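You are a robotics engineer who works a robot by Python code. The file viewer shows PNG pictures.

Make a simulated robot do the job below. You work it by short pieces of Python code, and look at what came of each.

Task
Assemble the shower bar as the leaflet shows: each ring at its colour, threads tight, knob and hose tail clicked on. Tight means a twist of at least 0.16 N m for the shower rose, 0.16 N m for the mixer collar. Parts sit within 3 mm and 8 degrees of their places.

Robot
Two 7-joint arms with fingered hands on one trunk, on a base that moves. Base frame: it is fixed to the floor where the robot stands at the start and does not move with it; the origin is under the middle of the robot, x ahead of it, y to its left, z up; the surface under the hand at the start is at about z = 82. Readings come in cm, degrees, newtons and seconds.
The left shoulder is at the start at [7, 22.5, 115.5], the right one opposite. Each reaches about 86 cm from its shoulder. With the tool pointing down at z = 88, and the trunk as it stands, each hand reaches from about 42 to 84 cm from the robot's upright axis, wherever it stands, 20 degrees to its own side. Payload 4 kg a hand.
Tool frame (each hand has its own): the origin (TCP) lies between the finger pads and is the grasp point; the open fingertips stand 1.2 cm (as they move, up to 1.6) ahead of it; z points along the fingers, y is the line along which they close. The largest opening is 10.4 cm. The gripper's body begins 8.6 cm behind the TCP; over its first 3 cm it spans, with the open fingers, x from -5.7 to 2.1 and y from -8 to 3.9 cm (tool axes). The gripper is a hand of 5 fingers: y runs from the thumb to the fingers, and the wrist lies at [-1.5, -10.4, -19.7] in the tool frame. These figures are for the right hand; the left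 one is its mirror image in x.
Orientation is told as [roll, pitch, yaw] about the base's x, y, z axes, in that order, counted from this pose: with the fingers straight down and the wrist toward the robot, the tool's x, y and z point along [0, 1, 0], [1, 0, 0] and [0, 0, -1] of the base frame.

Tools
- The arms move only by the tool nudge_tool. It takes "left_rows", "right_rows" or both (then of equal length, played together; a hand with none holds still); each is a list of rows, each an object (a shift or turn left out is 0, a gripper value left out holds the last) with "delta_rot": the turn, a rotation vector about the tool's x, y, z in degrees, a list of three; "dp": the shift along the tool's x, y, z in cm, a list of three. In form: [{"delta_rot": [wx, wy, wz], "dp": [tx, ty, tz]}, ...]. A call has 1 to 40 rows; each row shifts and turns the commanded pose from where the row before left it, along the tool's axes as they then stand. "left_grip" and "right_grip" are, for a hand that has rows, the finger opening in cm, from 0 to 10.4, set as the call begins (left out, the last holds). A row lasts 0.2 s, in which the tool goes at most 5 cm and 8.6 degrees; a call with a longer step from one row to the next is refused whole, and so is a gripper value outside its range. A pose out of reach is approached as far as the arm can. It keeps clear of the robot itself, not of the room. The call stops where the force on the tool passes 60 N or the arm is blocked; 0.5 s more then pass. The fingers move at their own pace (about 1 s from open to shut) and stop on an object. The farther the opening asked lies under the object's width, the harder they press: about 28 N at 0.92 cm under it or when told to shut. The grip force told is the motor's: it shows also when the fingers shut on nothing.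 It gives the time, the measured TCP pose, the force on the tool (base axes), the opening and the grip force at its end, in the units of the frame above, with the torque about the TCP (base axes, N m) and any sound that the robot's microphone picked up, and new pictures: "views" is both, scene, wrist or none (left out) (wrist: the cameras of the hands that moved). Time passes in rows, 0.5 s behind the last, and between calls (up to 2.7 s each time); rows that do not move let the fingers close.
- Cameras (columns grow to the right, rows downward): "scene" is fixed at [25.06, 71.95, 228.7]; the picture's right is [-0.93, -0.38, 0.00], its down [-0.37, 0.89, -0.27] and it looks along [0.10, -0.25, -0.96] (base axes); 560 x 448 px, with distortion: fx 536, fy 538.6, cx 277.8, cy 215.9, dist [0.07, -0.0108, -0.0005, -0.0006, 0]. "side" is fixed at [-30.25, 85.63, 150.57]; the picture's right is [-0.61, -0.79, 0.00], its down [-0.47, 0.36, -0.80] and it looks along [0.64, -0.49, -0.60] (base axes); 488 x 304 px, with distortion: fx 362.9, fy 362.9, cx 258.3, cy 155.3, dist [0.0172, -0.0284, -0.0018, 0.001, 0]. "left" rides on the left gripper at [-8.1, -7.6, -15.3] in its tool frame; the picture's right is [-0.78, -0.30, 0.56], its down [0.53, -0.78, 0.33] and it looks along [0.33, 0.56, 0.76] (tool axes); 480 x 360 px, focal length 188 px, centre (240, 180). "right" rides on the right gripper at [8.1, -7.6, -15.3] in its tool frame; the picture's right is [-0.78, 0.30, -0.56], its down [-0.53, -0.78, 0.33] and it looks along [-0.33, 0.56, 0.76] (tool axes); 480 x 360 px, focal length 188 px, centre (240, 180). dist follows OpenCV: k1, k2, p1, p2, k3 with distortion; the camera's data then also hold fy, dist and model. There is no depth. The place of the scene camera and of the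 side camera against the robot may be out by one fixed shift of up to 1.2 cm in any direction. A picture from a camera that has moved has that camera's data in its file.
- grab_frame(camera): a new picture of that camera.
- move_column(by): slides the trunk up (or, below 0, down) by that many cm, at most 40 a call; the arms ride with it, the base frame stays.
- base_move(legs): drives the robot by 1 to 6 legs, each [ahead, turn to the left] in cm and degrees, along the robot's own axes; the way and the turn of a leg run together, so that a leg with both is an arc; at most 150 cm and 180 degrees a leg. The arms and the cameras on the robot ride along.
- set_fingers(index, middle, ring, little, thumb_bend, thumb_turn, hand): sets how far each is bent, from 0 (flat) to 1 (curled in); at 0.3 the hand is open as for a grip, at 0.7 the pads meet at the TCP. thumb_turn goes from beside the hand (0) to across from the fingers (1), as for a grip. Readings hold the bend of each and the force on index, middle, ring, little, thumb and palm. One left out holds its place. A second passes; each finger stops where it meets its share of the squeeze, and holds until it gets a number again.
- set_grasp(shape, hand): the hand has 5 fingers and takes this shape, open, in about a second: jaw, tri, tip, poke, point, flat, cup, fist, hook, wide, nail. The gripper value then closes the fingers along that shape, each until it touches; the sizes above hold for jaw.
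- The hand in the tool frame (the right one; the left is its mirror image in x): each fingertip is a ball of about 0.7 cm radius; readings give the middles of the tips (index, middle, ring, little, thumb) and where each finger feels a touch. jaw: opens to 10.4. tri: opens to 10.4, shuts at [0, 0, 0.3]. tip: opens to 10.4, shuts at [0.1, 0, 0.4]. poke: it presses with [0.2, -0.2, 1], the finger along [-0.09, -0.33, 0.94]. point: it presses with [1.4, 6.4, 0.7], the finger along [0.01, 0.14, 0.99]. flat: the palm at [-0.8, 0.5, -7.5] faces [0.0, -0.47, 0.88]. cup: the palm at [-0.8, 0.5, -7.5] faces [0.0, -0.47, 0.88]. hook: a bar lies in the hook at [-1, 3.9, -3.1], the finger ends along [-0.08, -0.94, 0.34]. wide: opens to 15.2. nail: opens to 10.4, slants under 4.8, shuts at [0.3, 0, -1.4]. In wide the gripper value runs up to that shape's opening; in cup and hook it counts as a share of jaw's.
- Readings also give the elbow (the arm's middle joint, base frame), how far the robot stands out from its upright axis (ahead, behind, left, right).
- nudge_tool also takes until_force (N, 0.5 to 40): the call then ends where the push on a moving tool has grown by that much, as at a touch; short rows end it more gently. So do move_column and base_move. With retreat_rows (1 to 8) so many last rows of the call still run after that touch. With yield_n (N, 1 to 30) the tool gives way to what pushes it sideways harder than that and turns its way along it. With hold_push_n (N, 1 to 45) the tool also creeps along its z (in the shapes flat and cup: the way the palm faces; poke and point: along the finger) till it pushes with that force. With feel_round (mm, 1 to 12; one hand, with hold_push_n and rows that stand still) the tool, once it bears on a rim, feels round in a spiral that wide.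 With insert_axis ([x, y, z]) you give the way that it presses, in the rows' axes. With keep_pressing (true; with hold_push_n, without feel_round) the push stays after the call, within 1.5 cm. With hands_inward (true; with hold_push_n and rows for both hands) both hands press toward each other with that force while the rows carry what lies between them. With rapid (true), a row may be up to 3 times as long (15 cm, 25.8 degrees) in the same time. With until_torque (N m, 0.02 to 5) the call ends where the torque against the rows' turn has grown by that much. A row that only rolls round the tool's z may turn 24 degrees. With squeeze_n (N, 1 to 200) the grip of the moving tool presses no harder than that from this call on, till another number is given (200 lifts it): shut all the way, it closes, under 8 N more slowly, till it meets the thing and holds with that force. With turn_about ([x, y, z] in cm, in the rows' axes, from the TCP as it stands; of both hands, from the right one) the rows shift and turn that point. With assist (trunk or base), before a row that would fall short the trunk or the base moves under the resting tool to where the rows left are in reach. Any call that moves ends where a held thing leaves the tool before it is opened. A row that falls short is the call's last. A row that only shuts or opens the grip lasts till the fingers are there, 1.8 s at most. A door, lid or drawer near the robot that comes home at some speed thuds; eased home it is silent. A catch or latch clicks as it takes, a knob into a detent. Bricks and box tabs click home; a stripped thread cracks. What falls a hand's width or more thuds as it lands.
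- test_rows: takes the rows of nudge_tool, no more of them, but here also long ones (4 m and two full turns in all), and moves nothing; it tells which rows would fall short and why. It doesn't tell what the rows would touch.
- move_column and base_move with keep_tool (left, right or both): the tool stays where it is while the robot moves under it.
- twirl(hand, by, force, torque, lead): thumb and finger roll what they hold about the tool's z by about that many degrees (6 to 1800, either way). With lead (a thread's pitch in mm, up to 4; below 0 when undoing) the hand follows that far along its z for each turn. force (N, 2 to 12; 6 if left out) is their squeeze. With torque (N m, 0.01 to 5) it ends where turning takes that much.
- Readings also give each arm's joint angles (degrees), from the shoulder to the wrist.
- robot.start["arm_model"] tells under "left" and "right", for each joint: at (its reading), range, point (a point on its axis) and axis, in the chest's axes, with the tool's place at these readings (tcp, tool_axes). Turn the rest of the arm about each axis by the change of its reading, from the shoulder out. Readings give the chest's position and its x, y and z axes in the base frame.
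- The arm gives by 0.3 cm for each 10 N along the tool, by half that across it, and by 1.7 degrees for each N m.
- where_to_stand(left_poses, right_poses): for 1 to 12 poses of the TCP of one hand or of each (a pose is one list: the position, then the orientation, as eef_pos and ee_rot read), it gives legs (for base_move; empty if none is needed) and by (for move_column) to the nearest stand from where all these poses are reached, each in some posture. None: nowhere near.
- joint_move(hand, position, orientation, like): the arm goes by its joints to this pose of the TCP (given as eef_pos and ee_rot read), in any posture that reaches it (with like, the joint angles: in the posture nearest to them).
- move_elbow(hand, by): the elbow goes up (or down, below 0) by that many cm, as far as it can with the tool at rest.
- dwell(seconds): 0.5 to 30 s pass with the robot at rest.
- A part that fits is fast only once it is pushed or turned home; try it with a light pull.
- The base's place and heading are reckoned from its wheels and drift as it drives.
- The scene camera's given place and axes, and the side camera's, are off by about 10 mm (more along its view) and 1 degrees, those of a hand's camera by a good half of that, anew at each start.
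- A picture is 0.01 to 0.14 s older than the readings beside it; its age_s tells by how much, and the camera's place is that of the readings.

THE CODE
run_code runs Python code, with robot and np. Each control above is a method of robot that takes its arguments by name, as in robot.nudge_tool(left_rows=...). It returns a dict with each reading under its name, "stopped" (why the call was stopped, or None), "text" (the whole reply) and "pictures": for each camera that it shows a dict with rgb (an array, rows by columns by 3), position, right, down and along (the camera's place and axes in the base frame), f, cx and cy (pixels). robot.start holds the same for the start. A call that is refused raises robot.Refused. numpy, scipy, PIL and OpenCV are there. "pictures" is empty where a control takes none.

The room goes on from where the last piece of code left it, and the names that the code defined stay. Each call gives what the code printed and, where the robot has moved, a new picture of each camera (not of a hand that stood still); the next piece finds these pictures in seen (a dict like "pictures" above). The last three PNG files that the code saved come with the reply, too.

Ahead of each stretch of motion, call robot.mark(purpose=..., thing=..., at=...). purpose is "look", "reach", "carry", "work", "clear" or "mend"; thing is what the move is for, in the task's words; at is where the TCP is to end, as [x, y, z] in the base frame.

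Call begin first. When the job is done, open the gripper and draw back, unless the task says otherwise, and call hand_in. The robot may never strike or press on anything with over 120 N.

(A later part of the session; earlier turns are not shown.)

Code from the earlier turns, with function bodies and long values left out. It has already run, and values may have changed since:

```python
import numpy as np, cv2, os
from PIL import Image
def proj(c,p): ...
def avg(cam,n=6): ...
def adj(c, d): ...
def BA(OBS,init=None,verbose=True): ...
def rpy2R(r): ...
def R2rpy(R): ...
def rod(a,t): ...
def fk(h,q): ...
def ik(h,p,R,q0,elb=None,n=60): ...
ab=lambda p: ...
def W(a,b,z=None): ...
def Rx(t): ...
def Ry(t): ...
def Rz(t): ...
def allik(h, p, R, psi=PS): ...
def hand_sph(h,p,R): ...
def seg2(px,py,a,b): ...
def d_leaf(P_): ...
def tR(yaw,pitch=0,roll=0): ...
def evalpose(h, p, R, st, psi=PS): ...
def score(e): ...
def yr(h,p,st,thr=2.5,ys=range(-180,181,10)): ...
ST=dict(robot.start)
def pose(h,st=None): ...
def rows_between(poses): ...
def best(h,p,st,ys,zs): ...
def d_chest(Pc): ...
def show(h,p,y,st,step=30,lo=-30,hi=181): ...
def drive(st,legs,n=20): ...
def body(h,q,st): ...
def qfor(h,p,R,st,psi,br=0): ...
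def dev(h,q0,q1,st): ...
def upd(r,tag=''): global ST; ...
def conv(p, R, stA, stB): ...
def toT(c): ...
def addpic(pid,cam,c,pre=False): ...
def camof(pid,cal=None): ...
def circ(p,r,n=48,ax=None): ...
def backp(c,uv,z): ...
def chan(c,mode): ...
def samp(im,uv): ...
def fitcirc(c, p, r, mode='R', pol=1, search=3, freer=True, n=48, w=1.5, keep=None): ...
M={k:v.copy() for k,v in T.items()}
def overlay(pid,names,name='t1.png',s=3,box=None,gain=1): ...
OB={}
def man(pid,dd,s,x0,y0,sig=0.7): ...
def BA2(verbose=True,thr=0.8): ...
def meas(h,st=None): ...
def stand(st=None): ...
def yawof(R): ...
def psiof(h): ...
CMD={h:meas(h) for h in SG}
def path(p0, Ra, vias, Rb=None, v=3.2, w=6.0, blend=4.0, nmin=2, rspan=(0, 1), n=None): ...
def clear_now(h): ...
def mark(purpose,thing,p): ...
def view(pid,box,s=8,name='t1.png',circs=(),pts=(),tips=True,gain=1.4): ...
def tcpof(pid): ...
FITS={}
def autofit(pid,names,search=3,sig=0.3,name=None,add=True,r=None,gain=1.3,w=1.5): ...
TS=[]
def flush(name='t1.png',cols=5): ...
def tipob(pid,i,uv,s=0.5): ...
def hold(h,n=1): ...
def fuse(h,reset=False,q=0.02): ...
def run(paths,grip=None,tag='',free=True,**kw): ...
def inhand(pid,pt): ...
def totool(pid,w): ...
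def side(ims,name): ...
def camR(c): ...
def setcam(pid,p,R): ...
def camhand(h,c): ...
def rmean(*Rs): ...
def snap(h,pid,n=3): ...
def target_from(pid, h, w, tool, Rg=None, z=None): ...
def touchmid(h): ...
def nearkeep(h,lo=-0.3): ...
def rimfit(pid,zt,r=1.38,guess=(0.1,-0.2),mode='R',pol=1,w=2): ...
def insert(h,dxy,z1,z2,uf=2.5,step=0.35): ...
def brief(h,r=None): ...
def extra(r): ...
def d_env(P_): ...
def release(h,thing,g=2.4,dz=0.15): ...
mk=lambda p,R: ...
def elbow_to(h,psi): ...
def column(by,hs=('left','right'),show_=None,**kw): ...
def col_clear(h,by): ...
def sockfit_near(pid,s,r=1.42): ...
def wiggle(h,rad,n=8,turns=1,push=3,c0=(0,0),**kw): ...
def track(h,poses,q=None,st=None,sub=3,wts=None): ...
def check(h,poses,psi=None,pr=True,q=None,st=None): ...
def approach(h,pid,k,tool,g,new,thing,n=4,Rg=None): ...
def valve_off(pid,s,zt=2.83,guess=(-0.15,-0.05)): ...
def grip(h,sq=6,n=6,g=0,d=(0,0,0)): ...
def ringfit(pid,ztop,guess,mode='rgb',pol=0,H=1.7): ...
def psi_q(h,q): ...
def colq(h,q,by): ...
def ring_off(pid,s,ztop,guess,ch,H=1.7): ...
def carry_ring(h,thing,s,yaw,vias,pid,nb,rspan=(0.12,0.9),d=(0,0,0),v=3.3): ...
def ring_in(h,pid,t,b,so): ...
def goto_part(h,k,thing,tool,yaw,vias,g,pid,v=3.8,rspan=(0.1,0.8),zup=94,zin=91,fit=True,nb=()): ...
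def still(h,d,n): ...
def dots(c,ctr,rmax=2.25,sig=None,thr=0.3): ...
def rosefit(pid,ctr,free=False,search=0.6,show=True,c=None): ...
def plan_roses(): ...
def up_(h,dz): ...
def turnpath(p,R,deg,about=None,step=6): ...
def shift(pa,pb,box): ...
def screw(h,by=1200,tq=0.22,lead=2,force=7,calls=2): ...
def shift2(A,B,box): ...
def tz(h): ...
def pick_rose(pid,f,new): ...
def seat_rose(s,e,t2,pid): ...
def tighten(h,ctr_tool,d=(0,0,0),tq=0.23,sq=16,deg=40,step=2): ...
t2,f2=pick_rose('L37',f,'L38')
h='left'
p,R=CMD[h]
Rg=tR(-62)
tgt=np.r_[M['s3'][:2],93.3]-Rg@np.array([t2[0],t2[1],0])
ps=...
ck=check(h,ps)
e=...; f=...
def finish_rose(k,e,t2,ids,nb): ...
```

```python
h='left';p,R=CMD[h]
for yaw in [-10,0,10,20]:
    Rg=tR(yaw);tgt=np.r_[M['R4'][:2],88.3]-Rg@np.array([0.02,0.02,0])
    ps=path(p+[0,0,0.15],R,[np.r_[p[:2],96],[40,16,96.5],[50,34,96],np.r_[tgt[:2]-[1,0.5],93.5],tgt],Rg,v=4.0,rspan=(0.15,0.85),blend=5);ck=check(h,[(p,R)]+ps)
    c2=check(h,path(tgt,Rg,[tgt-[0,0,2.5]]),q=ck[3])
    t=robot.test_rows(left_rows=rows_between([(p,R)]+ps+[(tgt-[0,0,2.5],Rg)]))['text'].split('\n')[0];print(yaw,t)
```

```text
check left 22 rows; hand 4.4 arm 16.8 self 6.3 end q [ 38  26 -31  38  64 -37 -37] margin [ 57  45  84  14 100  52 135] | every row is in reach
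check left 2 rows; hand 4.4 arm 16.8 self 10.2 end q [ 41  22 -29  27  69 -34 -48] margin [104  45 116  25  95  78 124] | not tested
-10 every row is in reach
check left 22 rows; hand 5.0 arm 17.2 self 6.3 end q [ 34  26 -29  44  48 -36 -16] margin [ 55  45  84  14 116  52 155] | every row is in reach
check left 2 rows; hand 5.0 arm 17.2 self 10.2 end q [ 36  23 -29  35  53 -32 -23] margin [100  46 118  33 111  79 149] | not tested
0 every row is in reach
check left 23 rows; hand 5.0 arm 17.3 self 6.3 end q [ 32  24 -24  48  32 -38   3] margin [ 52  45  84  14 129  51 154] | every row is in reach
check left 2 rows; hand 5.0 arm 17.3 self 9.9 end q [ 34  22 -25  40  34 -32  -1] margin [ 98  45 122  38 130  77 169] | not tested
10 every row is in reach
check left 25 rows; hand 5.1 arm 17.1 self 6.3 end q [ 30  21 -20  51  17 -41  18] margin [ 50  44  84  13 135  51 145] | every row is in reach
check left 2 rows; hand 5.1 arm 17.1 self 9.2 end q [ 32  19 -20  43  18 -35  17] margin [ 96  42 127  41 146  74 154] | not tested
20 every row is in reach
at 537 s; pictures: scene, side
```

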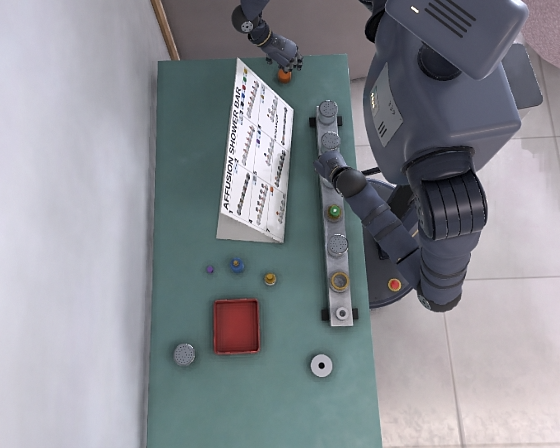

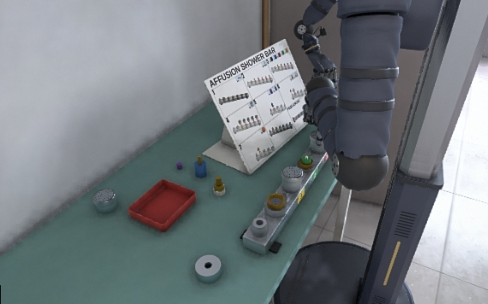

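```python
h='left';p,R=CMD[h]
Rg=tR(0);tgt=np.r_[M['R4'][:2],88.3]-Rg@np.array([0.02,0.02,0])
ps=path(p+[0,0,0.15],R,[np.r_[p[:2],96],[40,16,96.5],[50,34,96],np.r_[tgt[:2]-[1,0.5],93.5],tgt],Rg,v=4.0,rspan=(0.15,0.85),blend=5)
mark('clear','shower rose',p+[0,0,3]);run({h:[(p,R),(p,R),(p+[0,0,0.15],R)]},grip=7.3)
ps[0]=CMD[h]
mark('reach','shower rose',tgt);run({h:ps})
snap(h,'L43');f=rosefit('L43',M['R4'],free='z');print(totool('L43',f['p']).round(2));OB[('L43','R4')]=(f['uv'],0.2);flush('t2.png')
```

```text
left t538.4 p[35.42  2.56 90.97] yaw -70.5 err[-0.05  0.06 -0.04][ 0.1 -0.1 -0.5] F[-0.3  0.3 -0.2] T[ 0.01  0.   -0.01] gap 7.46 gf 0.0 ff[0.0, 0.0, 0.1, 0.1, 0.0, 0.1] q[ -9  22 -63 115  12 -56 -17] psi 3.0 chest 142.78
left t543.1 p[76.83 49.55 88.39] yaw -0.5 err[ 0.36 -0.13  0.09][ 0.1 -0.1 -0.5] F[-0.3  0.3  0.8] T[ 0.03 -0.    0.02] gap 7.46 gf 0.1 ff[0.0, 0.1, 0.1, 0.1, 0.1, 0.0] q[ 35  26 -29  44  49 -36 -16] psi 46.0 chest 142.78
L43 rose [76.53 49.68 86.44] phase 55.4 tilt [0. 0.] n 36 rms 0.06
[ 0.17 -0.28  1.9 ]
at 543 s; pictures: scene, left, side, t2.png
```

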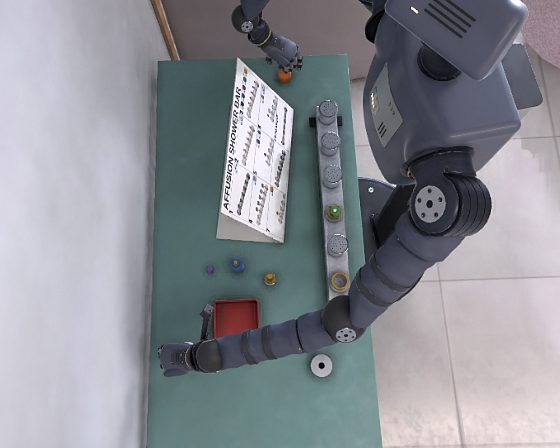

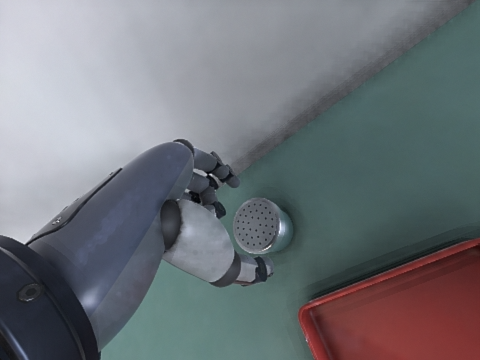

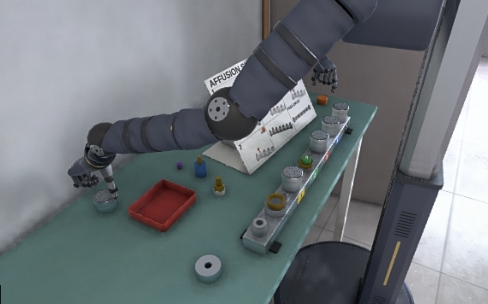

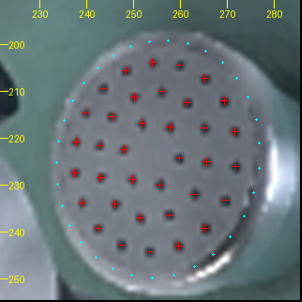

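```python
t2,f2=pick_rose('L43',f,'L44')
h='left';p,R=CMD[h];Rg=tR(-55);tgt=np.r_[M['s4'][:2],93.3]-Rg@np.array([t2[0],t2[1],0])
ps=path(p,R,[np.r_[p[:2]-[0.5,0.2],93],[51,34,96],[43,20,96.6],np.r_[tgt[:2]+[0.5,0.3],95.7],tgt],Rg,v=3.8,rspan=(0.2,0.9),blend=4.5);ck=check(h,ps)
print([q[0].round(1).tolist() for q in ps])
if ST['left_finger_gap']>4.4 and np.abs(t2[:2]).max()<0.3 and ck[2] and ck[0]>2.5:
    mark('carry','shower rose',tgt);run({h:ps})
    snap(h,'L45');f=rosefit('L45',inhand('L45',t2),free=True);print(totool('L45',f['p']).round(2),(f['p']-M['s4']).round(2))
    for k in ['A3','A5']:
        f1=rosefit('L45',M[k],free='z')
        if f1['n']>20: OB[('L45',k)]=(f1['uv'],0.2)
    flush('t2.png')
    BA2(verbose=False);f=rosefit('L45',f['p'],free='z',show=False);e=M['s4']-f['p'];print('socket-rose',e.round(2))
    view('L45',(170,90,350,360),4,'t1.png',[(M['s4'],1.93),(M['s4']+[0,0,-1.2],1.93),(M['s4']+[0,0,-1.2],2.45)],tips=False)
```

```text
left t544.1 p[76.49 49.81 86.03] yaw -0.5 err[-0.03  0.1  -0.01][ 0.1 -0.1  0. ] F[-0.6 -0.1 -1. ] T[0.   0.01 0.  ] gap 6.9 gf 0.1 ff[0.0, 0.1, 0.1, 0.0, 0.0, 0.0] q[ 36  24 -29  36  53 -32 -23] psi 45.0 chest 142.78
left t546.2 p[76.52 49.7  85.91] yaw -0.5 err[ 0.01 -0.06 -0.13][0.  0.1 0. ] F[-0.  -1.   0.1] T[ 0.01  0.   -0.02] gap 4.85 gf 10.2 ff[9.1, 0.1, 0.0, 0.0, 9.0, 0.0] q[ 36  24 -29  36  53 -32 -24] psi 45.0 chest 142.78
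     {'left_touch': [[-0.04, 2.6, 0.44], None, None, None, [0.02, -2.83, 0.43]]}
[[-0.04, 2.6, 0.44], None, None, None, [0.02, -2.83, 0.43]]
L44 rose [76.39 49.63 86.35] phase 55.7 tilt [ 0.3 -0.4] n 36 rms 0.06
in tool [-0.11 -0.08 -0.42]
check left 19 rows; hand 5.0 arm 17.3 self 6.8 end q [-20  37 -51 128   9 -50  -6] margin [ 46  47  96  12 111  61 148] | every row is in reach
[[76.5, 49.7, 86.0], [76.4, 49.7, 87.2], [76.2, 49.6, 89.7], [74.5, 48.6, 92.7], [71.4, 46.7, 93.6], [68.3, 44.7, 93.9], [65.1, 42.8, 94.3], [62.0, 40.8, 94.7], [58.9, 38.9, 95.1], [55.7, 36.9, 95.4], [52.7, 34.8, 95.8], [50.1, 32.1, 96.1], [48.1, 29.0, 96.2], [46.3, 25.8, 96.4], [44.4, 22.6, 96.5], [42.3, 19.6, 96.4], [39.8, 16.8, 96.2], [37.2, 14.2, 95.7], [35.7, 12.8, 94.5], [35.4, 12.6, 93.3]]
left t550.5 p[35.51 12.38 93.41] yaw -54.8 err[ 0.09 -0.2   0.11][-0.6  0.2  0.2] F[-0.6  0.2 -1.6] T[-0.02 -0.05  0.01] gap 4.8 gf 10.7 ff[8.8, 0.0, 0.0, 0.1, 8.8, 0.0] q[-19  37 -51 128   9 -50  -6] psi 15.0 chest 142.78
     {'left_touch': [[0.01, 2.59, 0.53], None, None, None, [-0.03, -2.81, 0.4]]}
L45 rose [35.39 12.4  93.75] phase 1.2 tilt [ 0.5 -0.7] n 36 rms 0.07
[-0.08 -0.08 -0.37] [ 0.11 -0.19  5.59]
L45 rose [35.48  2.58 91.26] phase 40.0 tilt [0. 0.] n 36 rms 0.06
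L45 rose [35.09 22.59 91.34] phase 55.2 tilt [0. 0.] n 30 rms 0.07
L45 rose [35.36 12.38 93.87] phase 1.0 tilt [0. 0.] n 36 rms 0.1
socket-rose [-0.08  0.2  -5.7 ]
at 550 s; pictures: scene, left, side, t2.png, t1.png
```

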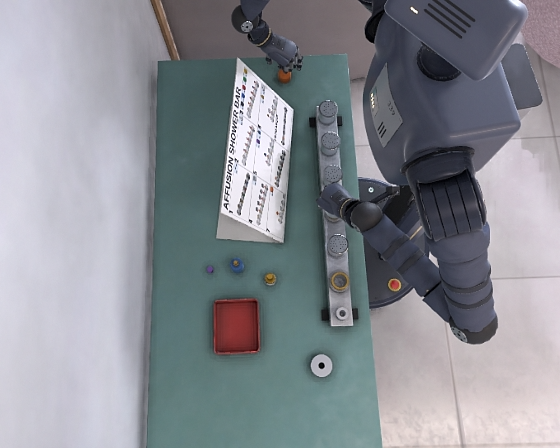

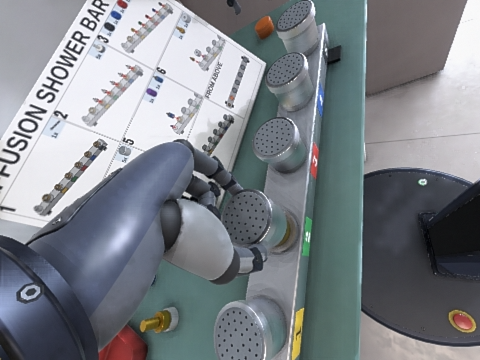

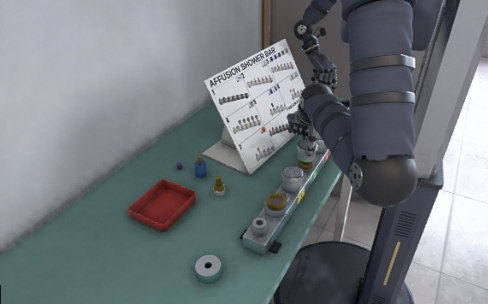

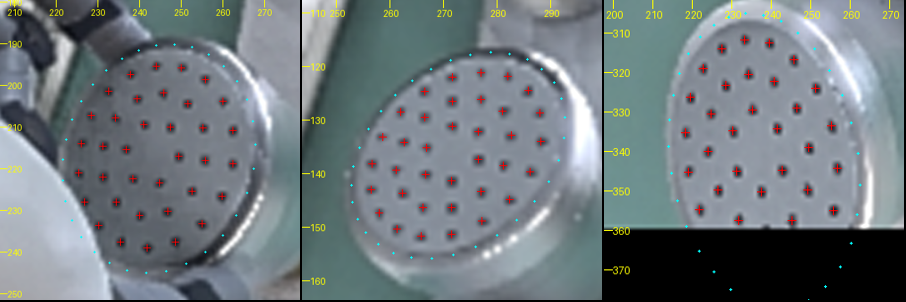

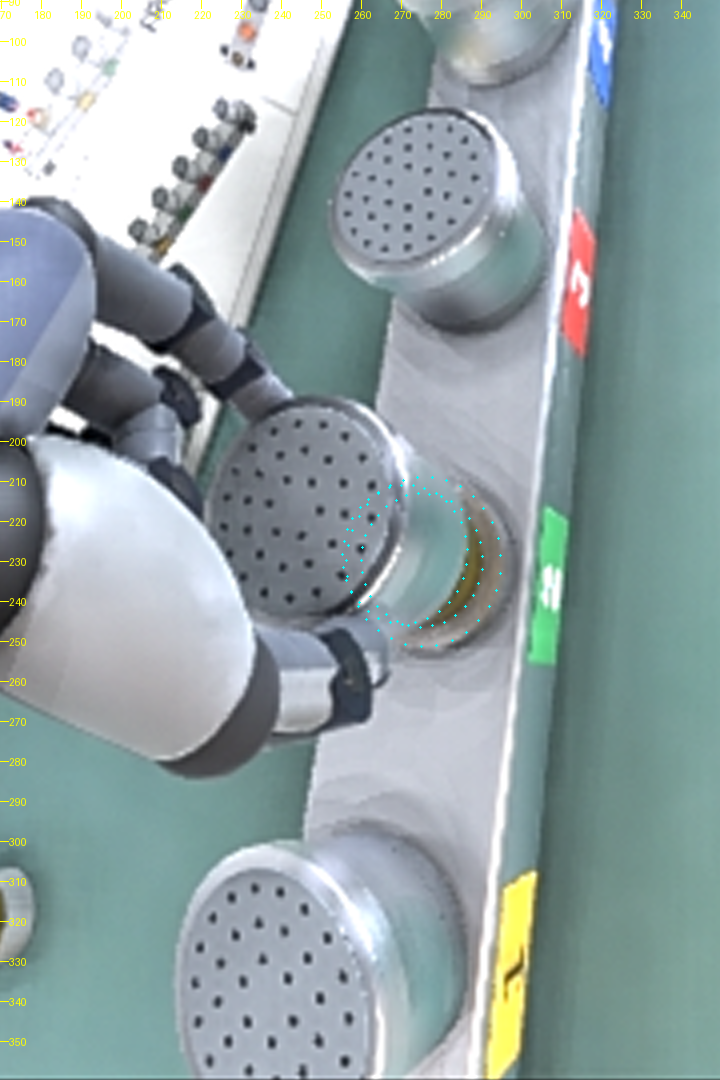

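```python
finish_rose('4',np.array([-0.10,0.19,0]),t2,['L46','L47','L48'],['A3'])
```

```text
left t552.5 p[35.34 12.58 91.67] yaw -54.8 err[-0.05 -0.03  0.77][-0.1  0.   0. ] F[-0.5 -0.9  0.8] T[0.03 0.02 0.02] gap 4.8 gf 10.0 ff[9.1, 0.0, 0.0, 0.0, 9.2, 0.0] q[-19  37 -52 124  10 -47  -6] psi 16.0 chest 142.78
    stopped in row 7 (left hand): the force on the tool changed by as much as was asked; the commanded pose now lies on the row's line, as far along as th {'left_touch': [[0.0, 2.61, 0.57], None, None, None, [-0.05, -2.79, 0.4]]}
L46 rose [35.2  12.63 92.05] phase 1.0 tilt [ 0.1 -0.3] n 35 rms 0.06
[-0.1  -0.13 -0.41]
left t600.2 p[35.46 12.56 90.97] yaw -54.7 err[0. 0. 0.][0. 0. 0.] F[-0.5 -0.6  0.8] T[ 0.02  0.04 -0.02] gap 6.99 gf 0.0 ff[0.1, 0.1, 0.0, 0.1, 0.0, 0.0] q[-19  36 -52 123   9 -46  -6] psi 16.0 chest 142.78
   rolled 808.0 strokes 24 | the twist at the wrist rose to the torque asked for
L47 rose [35.3  12.55 91.35] phase 9.9 tilt [-0.  -0.3] n 36 rms 0.07
[-0.12 -0.1  -0.4 ]
left t601.6 p[35.26 12.62 90.82] yaw -54.7 err[-0.07  0.08 -0.1 ][0. 0. 0.] F[1.3 1.1 0.8] T[0.04 0.   0.06] gap 4.75 gf 16.1 ff[14.6, 0.1, 0.1, 0.0, 15.6, 0.0] q[-19  36 -52 123   9 -46  -6] psi 15.0 chest 142.78
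     {'left_touch': [[-0.05, 2.73, 0.47], None, None, None, [0.16, -2.71, 0.41]]}
left t603.5 p[35.24 12.64 90.85] yaw -61.6 err[-0.03  0.07 -0.02][ 0.2 -0.1 33.1] F[-0.7 -0.7  0. ] T[-0.01 -0.03  0.25] gap 4.69 gf 15.6 ff[14.8, 0.1, 0.0, 0.0, 15.2, 0.0] q[-14  38 -55 123  16 -46 -11] psi 24.0 chest 142.78
    stopped in row 5 (left hand): the torque grew by the amount asked; the commanded pose is now the measured one {'left_touch': [[0.05, 2.85, 0.4], None, None, None, [-0.21, -2.8, 0.46]]}
   twist before 0.06 after 0.25 wrist turned 6.9
L48 rose [35.29 12.63 91.33] phase 9.8 tilt [ 0.2 -0.5] n 36 rms 0.08
L48 rose [35.49  2.56 91.26] phase 39.9 tilt [0. 0.] n 36 rms 0.07
at 603 s; pictures: scene, left, side, t2.png
```

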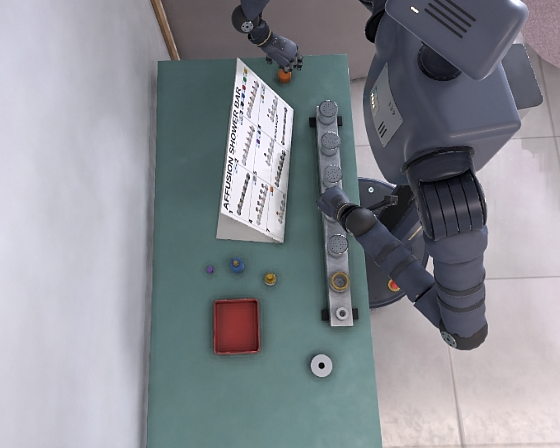

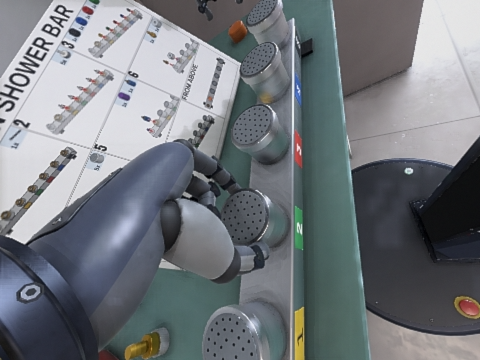

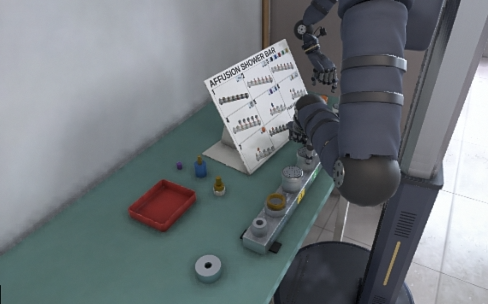

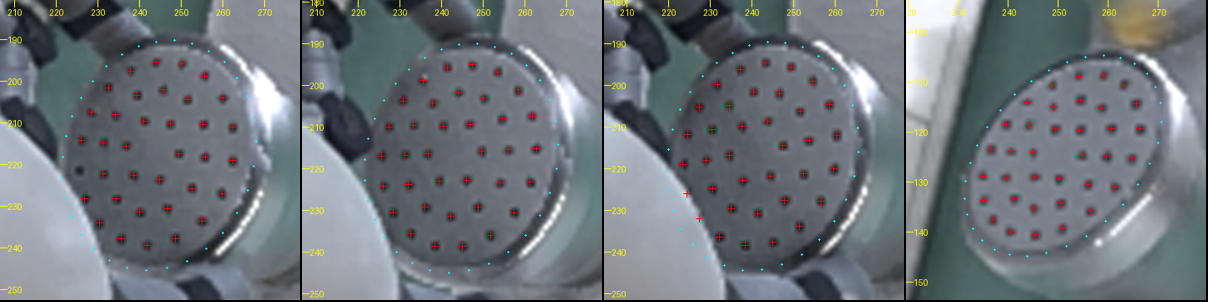

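```python
def rect_leaf(pid,u0,u1,v0,v1,s=60,gain=1.0):
    c=camof(pid);O=M['TL'];ex=(M['TR']-M['TL']+M['BR']-M['BL'])/2;ey=(M['BL']-M['TL']+M['BR']-M['TR'])/2
    W_=int((u1-u0)*np.linalg.norm(ex)*s);H_=int((v1-v0)*np.linalg.norm(ey)*s)
    U,V=np.meshgrid(np.linspace(u0,u1,W_),np.linspace(v0,v1,H_));P=O+U[...,None]*ex+V[...,None]*ey;uv=proj(c,P).astype(np.float32)
    return Image.fromarray(cv2.remap(np.clip(c['rgb']*gain,0,255).astype(np.uint8),uv[...,0],uv[...,1],cv2.INTER_LANCZOS4))
ims=[rect_leaf(p,0.3,1.0,0.38,1.0,s=24) for p in ['L29','L30','L45','L48','L42','L39']]
W_,H_=ims[0].size;o=Image.new('RGB',(W_*2,H_*3))
for i,t in enumerate(ims): o.paste(t,((i%2)*W_,(i//2)*H_))
o.save('t1.png')
a=view('L31',(190,85,300,180),8,None,[(M['pur'],0.75),(M['cart'],0.55),(M['tail'],0.7)],tips=False)
b=view('L37',(405,175,460,230),12,None,[(M['pur'],0.75)],tips=False,gain=1.8)
side([a,b],'t2.png')
```

```text
at 603 s; pictures: t1.png, t2.png
```

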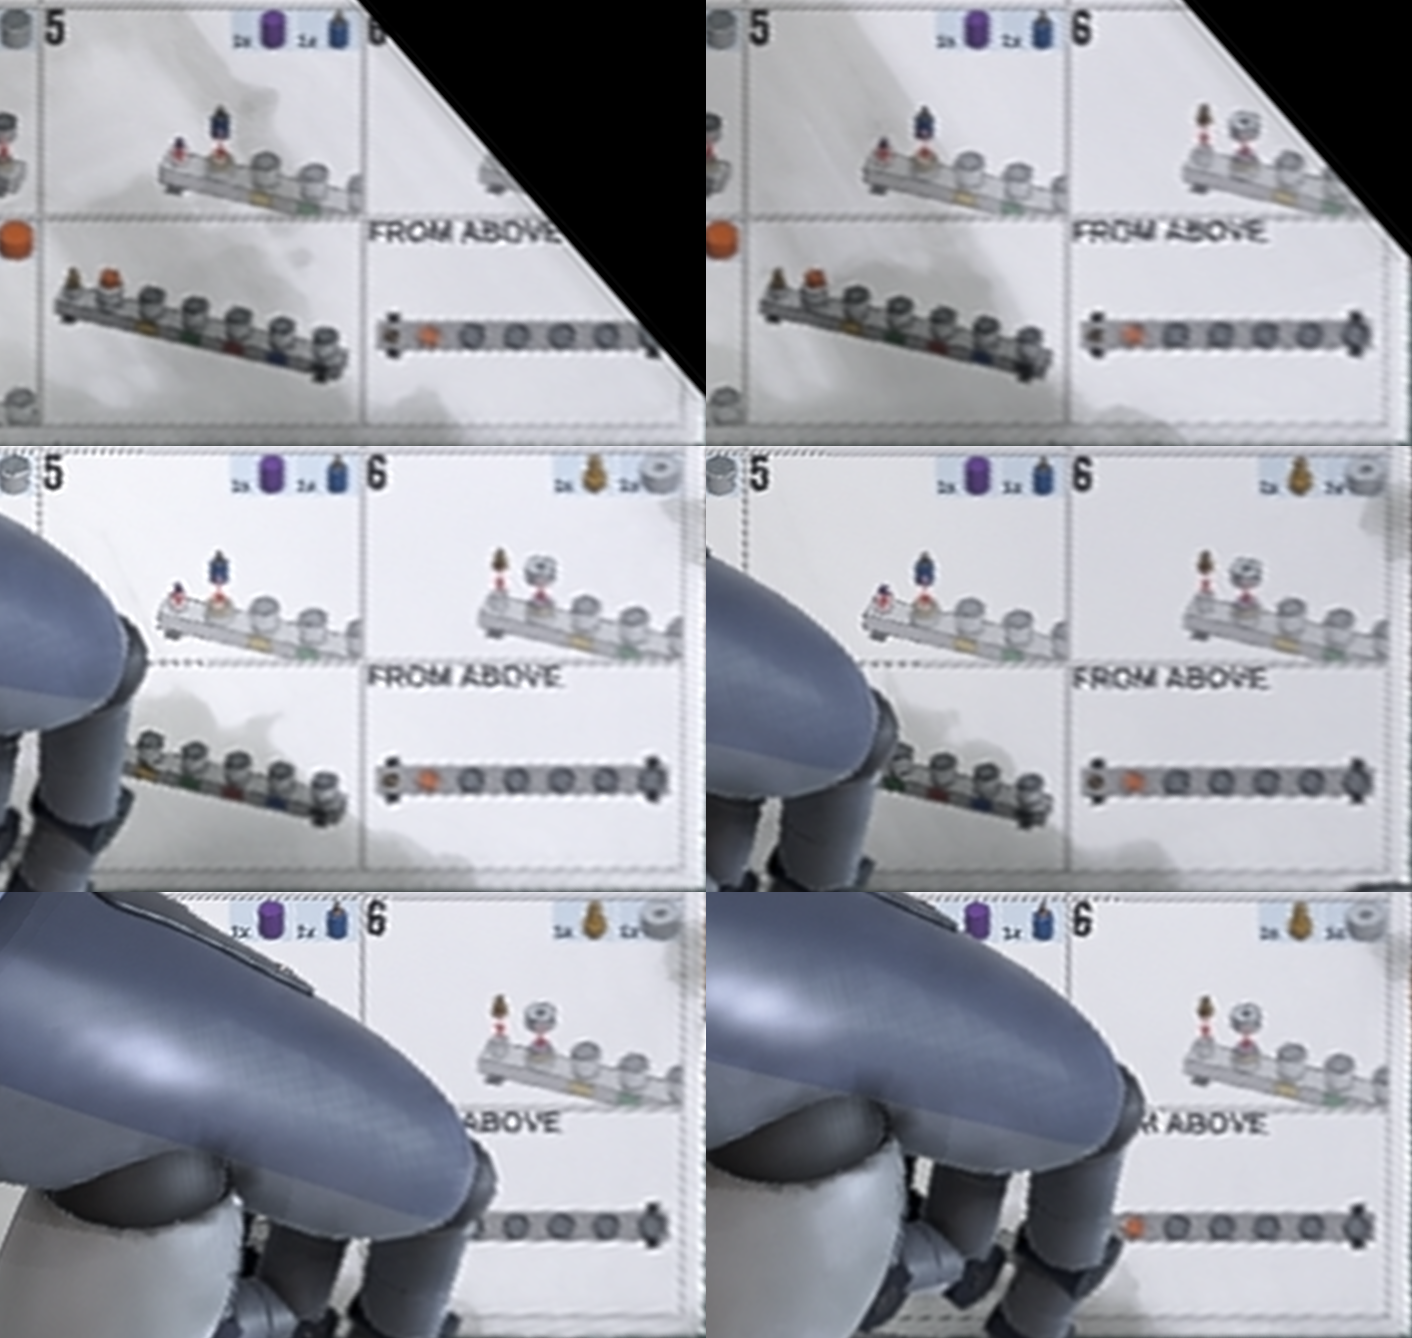

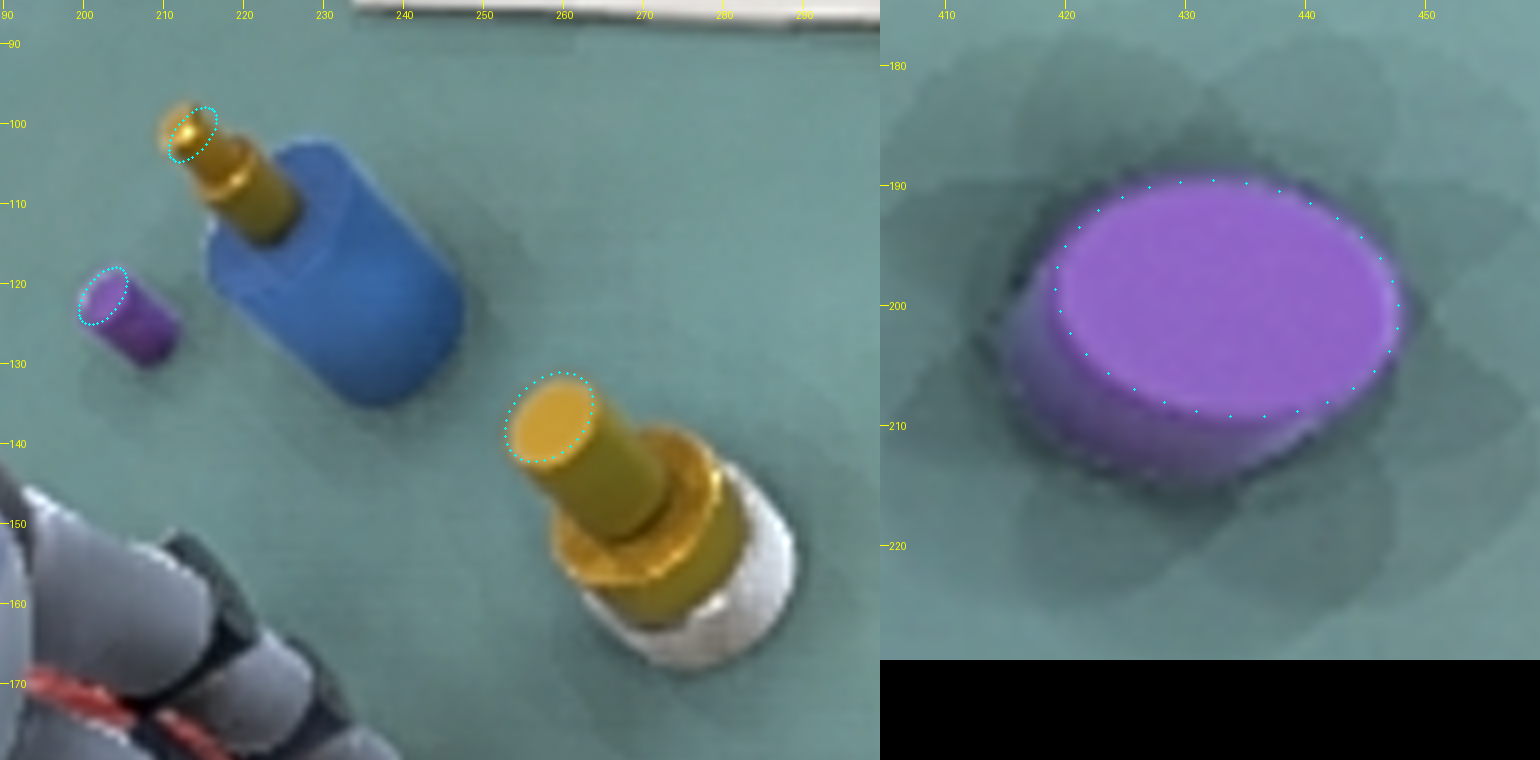

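```python
autofit('L31',['pur'],search=2,w=1.2);TS.clear()
sd=BA2(verbose=False);print({k:(M[k].round(2),sd[k].round(2)) for k in ['pur','cart','tail','inlet','mix','collar','knob']})
h='left';p,R=CMD[h]
for yaw in [-55,-45,-35]:
    Rg=tR(yaw);tgt=M['pur']+[0,0,2.2]
    ps=path(p+[0,0,0.15],R,[np.r_[p[:2],96],[44,23,96.5],[55,32,95.5],np.r_[tgt[:2]+[-1,0.7],93.5],tgt],Rg,v=3.8,rspan=(0.15,0.85),blend=4);ck=check(h,[(p,R)]+ps)
    c2=check(h,path(tgt,Rg,[tgt-[0,0,2.2]]),q=ck[3])
    for y2 in [-35,-15]:
        c3=check(h,path(tgt-[0,0,2.2],Rg,[np.r_[tgt[:2],93],[42,39,94],np.r_[M['inlet'][:2],93],np.r_[M['inlet'][:2],90.3]],tR(y2)),q=c2[3])
```

```text
L31 pur d [0.07 0.07] r 0.938 rms 0.17 n 42 uv [202.1 121.9]
{'pur': (array([70.34, 26.99, 84.03]), array([0.04, 0.04, 0.09])), 'cart': (array([62.79, 26.23, 88.63]), array([0.1 , 0.09, 0.22])), 'tail': (array([53.69, 30.05, 87.45]), array([0.07, 0.07, 0.14])), 'inlet': (array([34.85, 40.6 , 89.21]), array([0.03, 0.04, 0.05])), 'mix': (array([34.98, 32.1 , 89.42]), array([0.03, 0.03, 0.04])), 'collar': (array([40.67, 53.36, 84.67]), array([0.05, 0.05, 0.2 ])), 'knob': (array([ 47.81, -33.41,  84.27]), array([0.03, 0.03, 0.08]))}
check left 17 rows; hand 5.7 arm 14.0 self 7.5 end q [ 33  23 -50  58  74 -46 -58] margin [ 52  46  92  12  90  63 114] | every row is in reach
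check left 2 rows; hand 6.5 arm 14.0 self 9.1 end q [ 33  20 -49  52  76 -44 -63] margin [ 99  43  97  50  88  69 109] | not tested
check left 17 rows; hand 6.1 arm 13.8 self 9.1 end q [-46  72 -20 114  31  -6   4] margin [ 17  43  97  26  88  66 109] | not tested
check left 17 rows; hand 6.5 arm 13.7 self 9.1 end q [-55  55  -5 117  14 -16  22] margin [  9  43  97  22  88  67 109] | not tested
check left 17 rows; hand 6.2 arm 12.9 self 7.5 end q [ 30  24 -48  63  64 -41 -42] margin [ 52  47  92  12 100  63 130] | every row is in reach
check left 2 rows; hand 5.8 arm 12.8 self 9.4 end q [ 30  22 -48  57  67 -39 -47] margin [ 96  45  99  55  97  74 125] | not tested
check left 17 rows; hand 5.8 arm 12.8 self 9.4 end q [-46  72 -20 114  31  -6   5] margin [ 16  45  99  26  97  67 125] | not tested
check left 17 rows; hand 5.8 arm 12.7 self 9.4 end q [-55  55  -5 117  14 -16  22] margin [  9  45  99  22  97  67 125] | not tested
check left 17 rows; hand 4.2 arm 11.6 self 7.5 end q [ 27  24 -46  67  52 -39 -24] margin [ 52  47  92  12 109  63 148] | every row is in reach
check left 2 rows; hand 3.7 arm 11.5 self 9.5 end q [ 27  22 -47  62  54 -36 -29] margin [ 93  45 100  60 110  76 143] | not tested
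check left 17 rows; hand 3.7 arm 11.5 self 9.5 end q [-46  72 -20 114  30  -6   5] margin [ 15  45 100  25 110  67 143] | not tested
check left 17 rows; hand 3.7 arm 11.5 self 9.5 end q [-55  55  -4 117  14 -16  22] margin [  9  45 100  22 110  66 143] | not tested
at 603 s; pictures: scene, side
```

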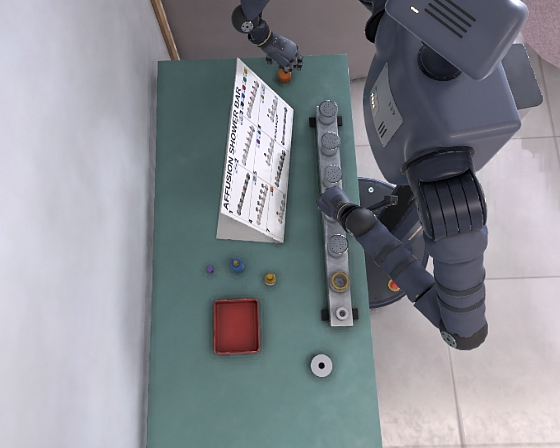

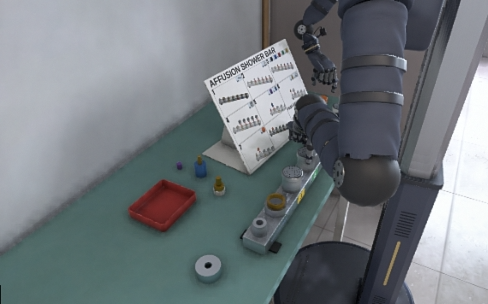

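```python
del OB[('L31','pur')]
Rg=tR(-45);tgt=M['pur']+[0,0,2.2]
ps=path(p+[0,0,0.15],R,[np.r_[p[:2],96],[44,23,96.5],[55,32,95.5],np.r_[tgt[:2]+[-1,0.7],93.5],tgt],Rg,v=3.8,rspan=(0.15,0.85),blend=4)
q0=track(h,ps+[(tgt-[0,0,2.2],Rg)],None,stand())[-1]
for k,z in [('inlet',90.3),('mix',92)]:
  for y2 in [-90,-75,-60,-45,-30,-15,0,15]:
    pp=path(tgt-[0,0,2.2],Rg,[np.r_[tgt[:2],93],[42,M[k][1],94],np.r_[M[k][:2],94],np.r_[M[k][:2],z]],tR(y2))
    q=track(h,pp,q0,stand())[-1];mx=[]
    for d,rv in [((0.3,0,0),0),((0,0.3,0),0),((0,0,0.3),0),((0,0,0),3)]:
        q2=track(h,[pp[-1],(pp[-1][0]+d,Rz(np.radians(rv))@pp[-1][1])],q,stand())[-1];mx.append(round(float(np.abs(q2-q).max()),1))
    print(k,y2,q.round().astype(int),mx)
```

```text
inlet -90 [ -11   74  -43  104  104  -42 -103] [0.5, 0.7, 0.6, 2.6]
inlet -75 [-17  76 -41 106 110 -29 -97] [0.6, 1.0, 0.6, 2.7]
inlet -60 [-23  78 -40 109 114 -16 -91] [1.1, 1.5, 0.6, 2.8]
inlet -45 [-16  81 -53 112  59   1 -23] [2.2, 4.8, 2.0, 19.8]
inlet -30 [-50  68 -13 115  27  -8   9] [1.0, 0.6, 1.0, 3.0]
inlet -15 [-55  54  -4 117  15 -17  20] [0.7, 0.5, 0.6, 3.0]
inlet 0 [-56  43   0 120   5 -24  31] [0.6, 0.5, 0.6, 2.8]
inlet 15 [-55  33   1 122  -6 -33  43] [0.6, 0.5, 0.6, 2.6]
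mix -90 [ -4  70 -52 116  84 -39 -78] [0.5, 0.9, 0.5, 2.6]
mix -75 [ -8  73 -52 119  77 -26 -62] [0.5, 1.3, 0.6, 4.7]
mix -60 [-17  73 -48 121  53 -17 -30] [0.7, 1.2, 0.6, 6.4]
mix -45 [-35  68 -31 123  26 -19   0] [1.0, 0.6, 0.6, 3.8]
mix -30 [-46  58 -19 125  10 -24  16] [0.9, 0.5, 0.6, 2.7]
mix -15 [-51  47 -14 127  -2 -30  28] [0.7, 0.5, 0.6, 2.8]
mix 0 [-53  37 -12 128 -13 -36  40] [0.7, 0.5, 0.6, 2.7]
mix 15 [-53  28 -13 129 -23 -43  51] [0.6, 0.5, 0.6, 2.4]
at 603 s; pictures: none, as the robot has not moved
```

```python
BA2(verbose=False);print(M['pur'].round(2))
h='left';p,R=CMD[h]
Rg=tR(-45);tgt=M['pur']-Rg@np.array([-0.03,-0.08,2.2])
mark('clear','shower rose',p+[0,0,3.5])
run({h:[(p,R),(p,R),(p+[0,0,0.15],R),(p+[0,0,1.3],R),(p+[0,0,2.8],R)]},grip=7.0)
p,R=CMD[h]
ps=path(p,R,[np.r_[p[:2]+[0.5,0.3],96],[44,23,96.5],[55,32,95.5],np.r_[tgt[:2]+[-1,0.7],93.5],tgt],Rg,v=3.8,rspan=(0.1,0.85),blend=4);ck=check(h,ps)
if ck[2] and ck[0]>3:
    mark('reach','filter',tgt);run({h:ps},grip=3.0)
    snap(h,'L49');autofit('L49',['pur'],search=3);print(totool('L49',FITS[('L49','pur')]['p']).round(2),ST['left_fingertips']);flush('t2.png')
    view('L49',(180,140,400,360),5,'t1.png',[(M['pur'],0.75),(M['pur']-[0,0,1.8],0.75),(M['cart'],0.55)],tips=True,gain=1.4)
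```

```text
[70.34 26.98 84.01]
left t605.5 p[35.19 12.55 93.76] yaw -62.0 err[-0.05 -0.09  0.11][-0.   0.  -0.4] F[0.4 0.  0.9] T[ 0.02  0.   -0.01] gap 7.08 gf 0.1 ff[0.0, 0.0, 0.0, 0.1, 0.1, 0.0] q[-14  40 -55 128  16 -51 -10] psi 25.0 chest 142.78
check left 16 rows; hand 6.1 arm 12.8 self 7.0 end q [ 30  24 -49  63  64 -41 -42] margin [ 52  47  92  12 100  62 130] | every row is in reach
left t609.2 p[70.72 26.87 86.31] yaw -45.2 err[ 0.31 -0.07  0.1 ][ 0.1  0.1 -0.2] F[-0.1  0.4 -0.3] T[ 0.02 -0.02 -0.03] gap 2.92 gf 0.2 ff[0.0, 0.1, 0.0, 0.0, 0.0, 0.1] q[ 30  24 -49  63  64 -42 -41] psi 53.0 chest 142.78
L49 pur d [ 0.17 -0.09] r 0.768 rms 0.27 n 32 uv [256.4 221.1]
[-0.04 -0.08  2.23] [[0.04, 2.17, 0.46], [0.9, -0.41, -4.71], [2.47, -0.73, -5.43], [3.54, -0.84, -6.2], [-0.04, -2.32, 0.29]]
at 609 s; pictures: scene, left, side, t2.png, t1.png
```

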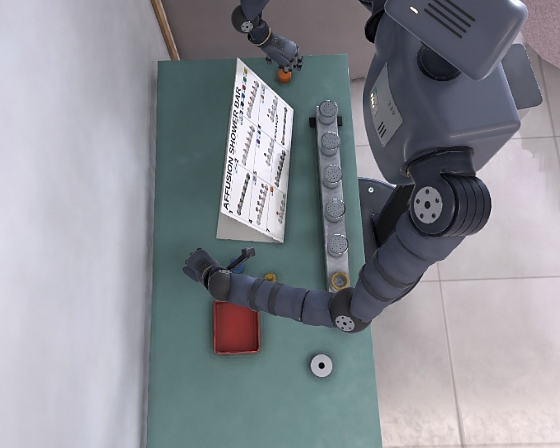

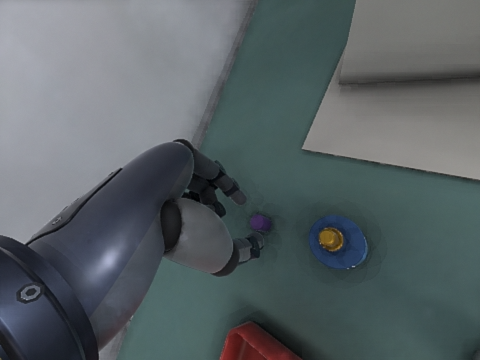

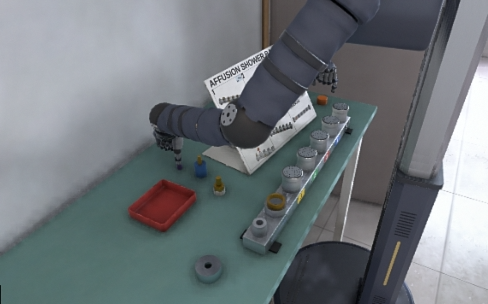

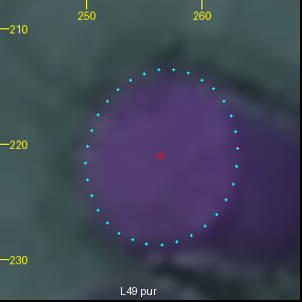

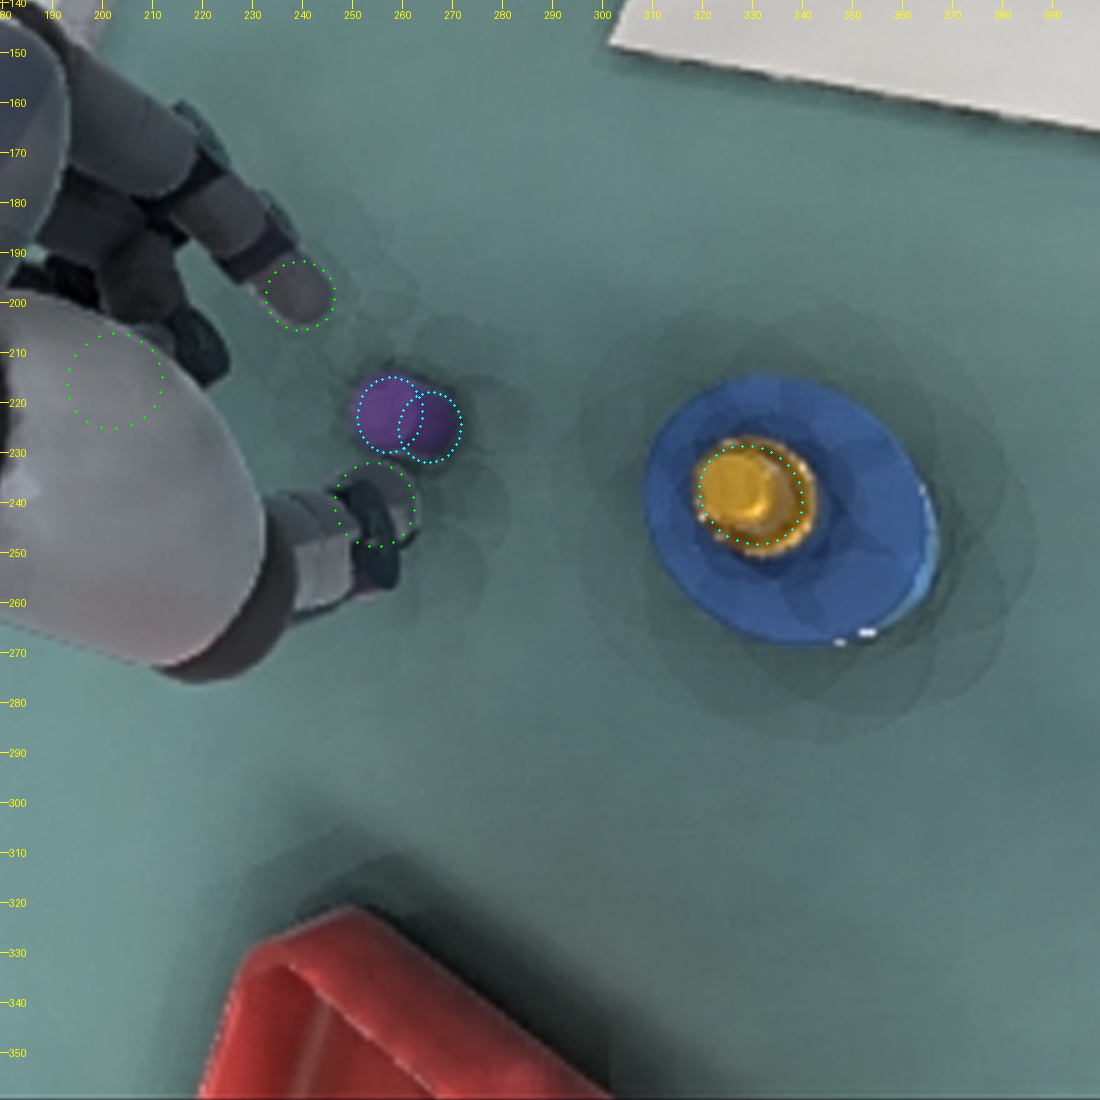

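```python
p,R=CMD[h];tgt=p+R@np.array([0,0,2.27])
mark('reach','filter',tgt);run({h:path(p,R,[tgt],n=3)},grip=2.5)
snap(h,'L50');autofit('L50',['pur'],search=3);print(totool('L50',FITS[('L50','pur')]['p']).round(2),ST['left_fingertips']);flush('t2.png')
view('L50',(210,180,290,260),10,'t1.png',[(FITS[('L50','pur')]['p'],0.75),(FITS[('L50','pur')]['p']-[0,0,1.8],0.75)],tips=True,gain=1.8)
```

```text
left t610.2 p[70.43 26.84 83.75] yaw -45.2 err[-0.21 -0.05 -0.26][ 0.1 -0.1 -0. ] F[ 0.  -0.1 -0.5] T[-0.02 -0.   -0.01] gap 2.74 gf 0.1 ff[0.0, 0.1, 0.1, 0.1, 0.1, 0.0] q[ 30  21 -49  57  67 -39 -47] psi 52.0 chest 142.78
L50 pur d [0.05 0.03] r 0.755 rms 0.41 n 32 uv [243.6 218.2]
[ 0.01 -0.19 -0.2 ] [[-0.09, 1.92, 0.49], [0.9, -0.41, -4.71], [2.47, -0.73, -5.43], [3.64, -0.78, -6.08], [-0.02, -2.01, 0.28]]
at 610 s; pictures: scene, left, side, t2.png, t1.png
```

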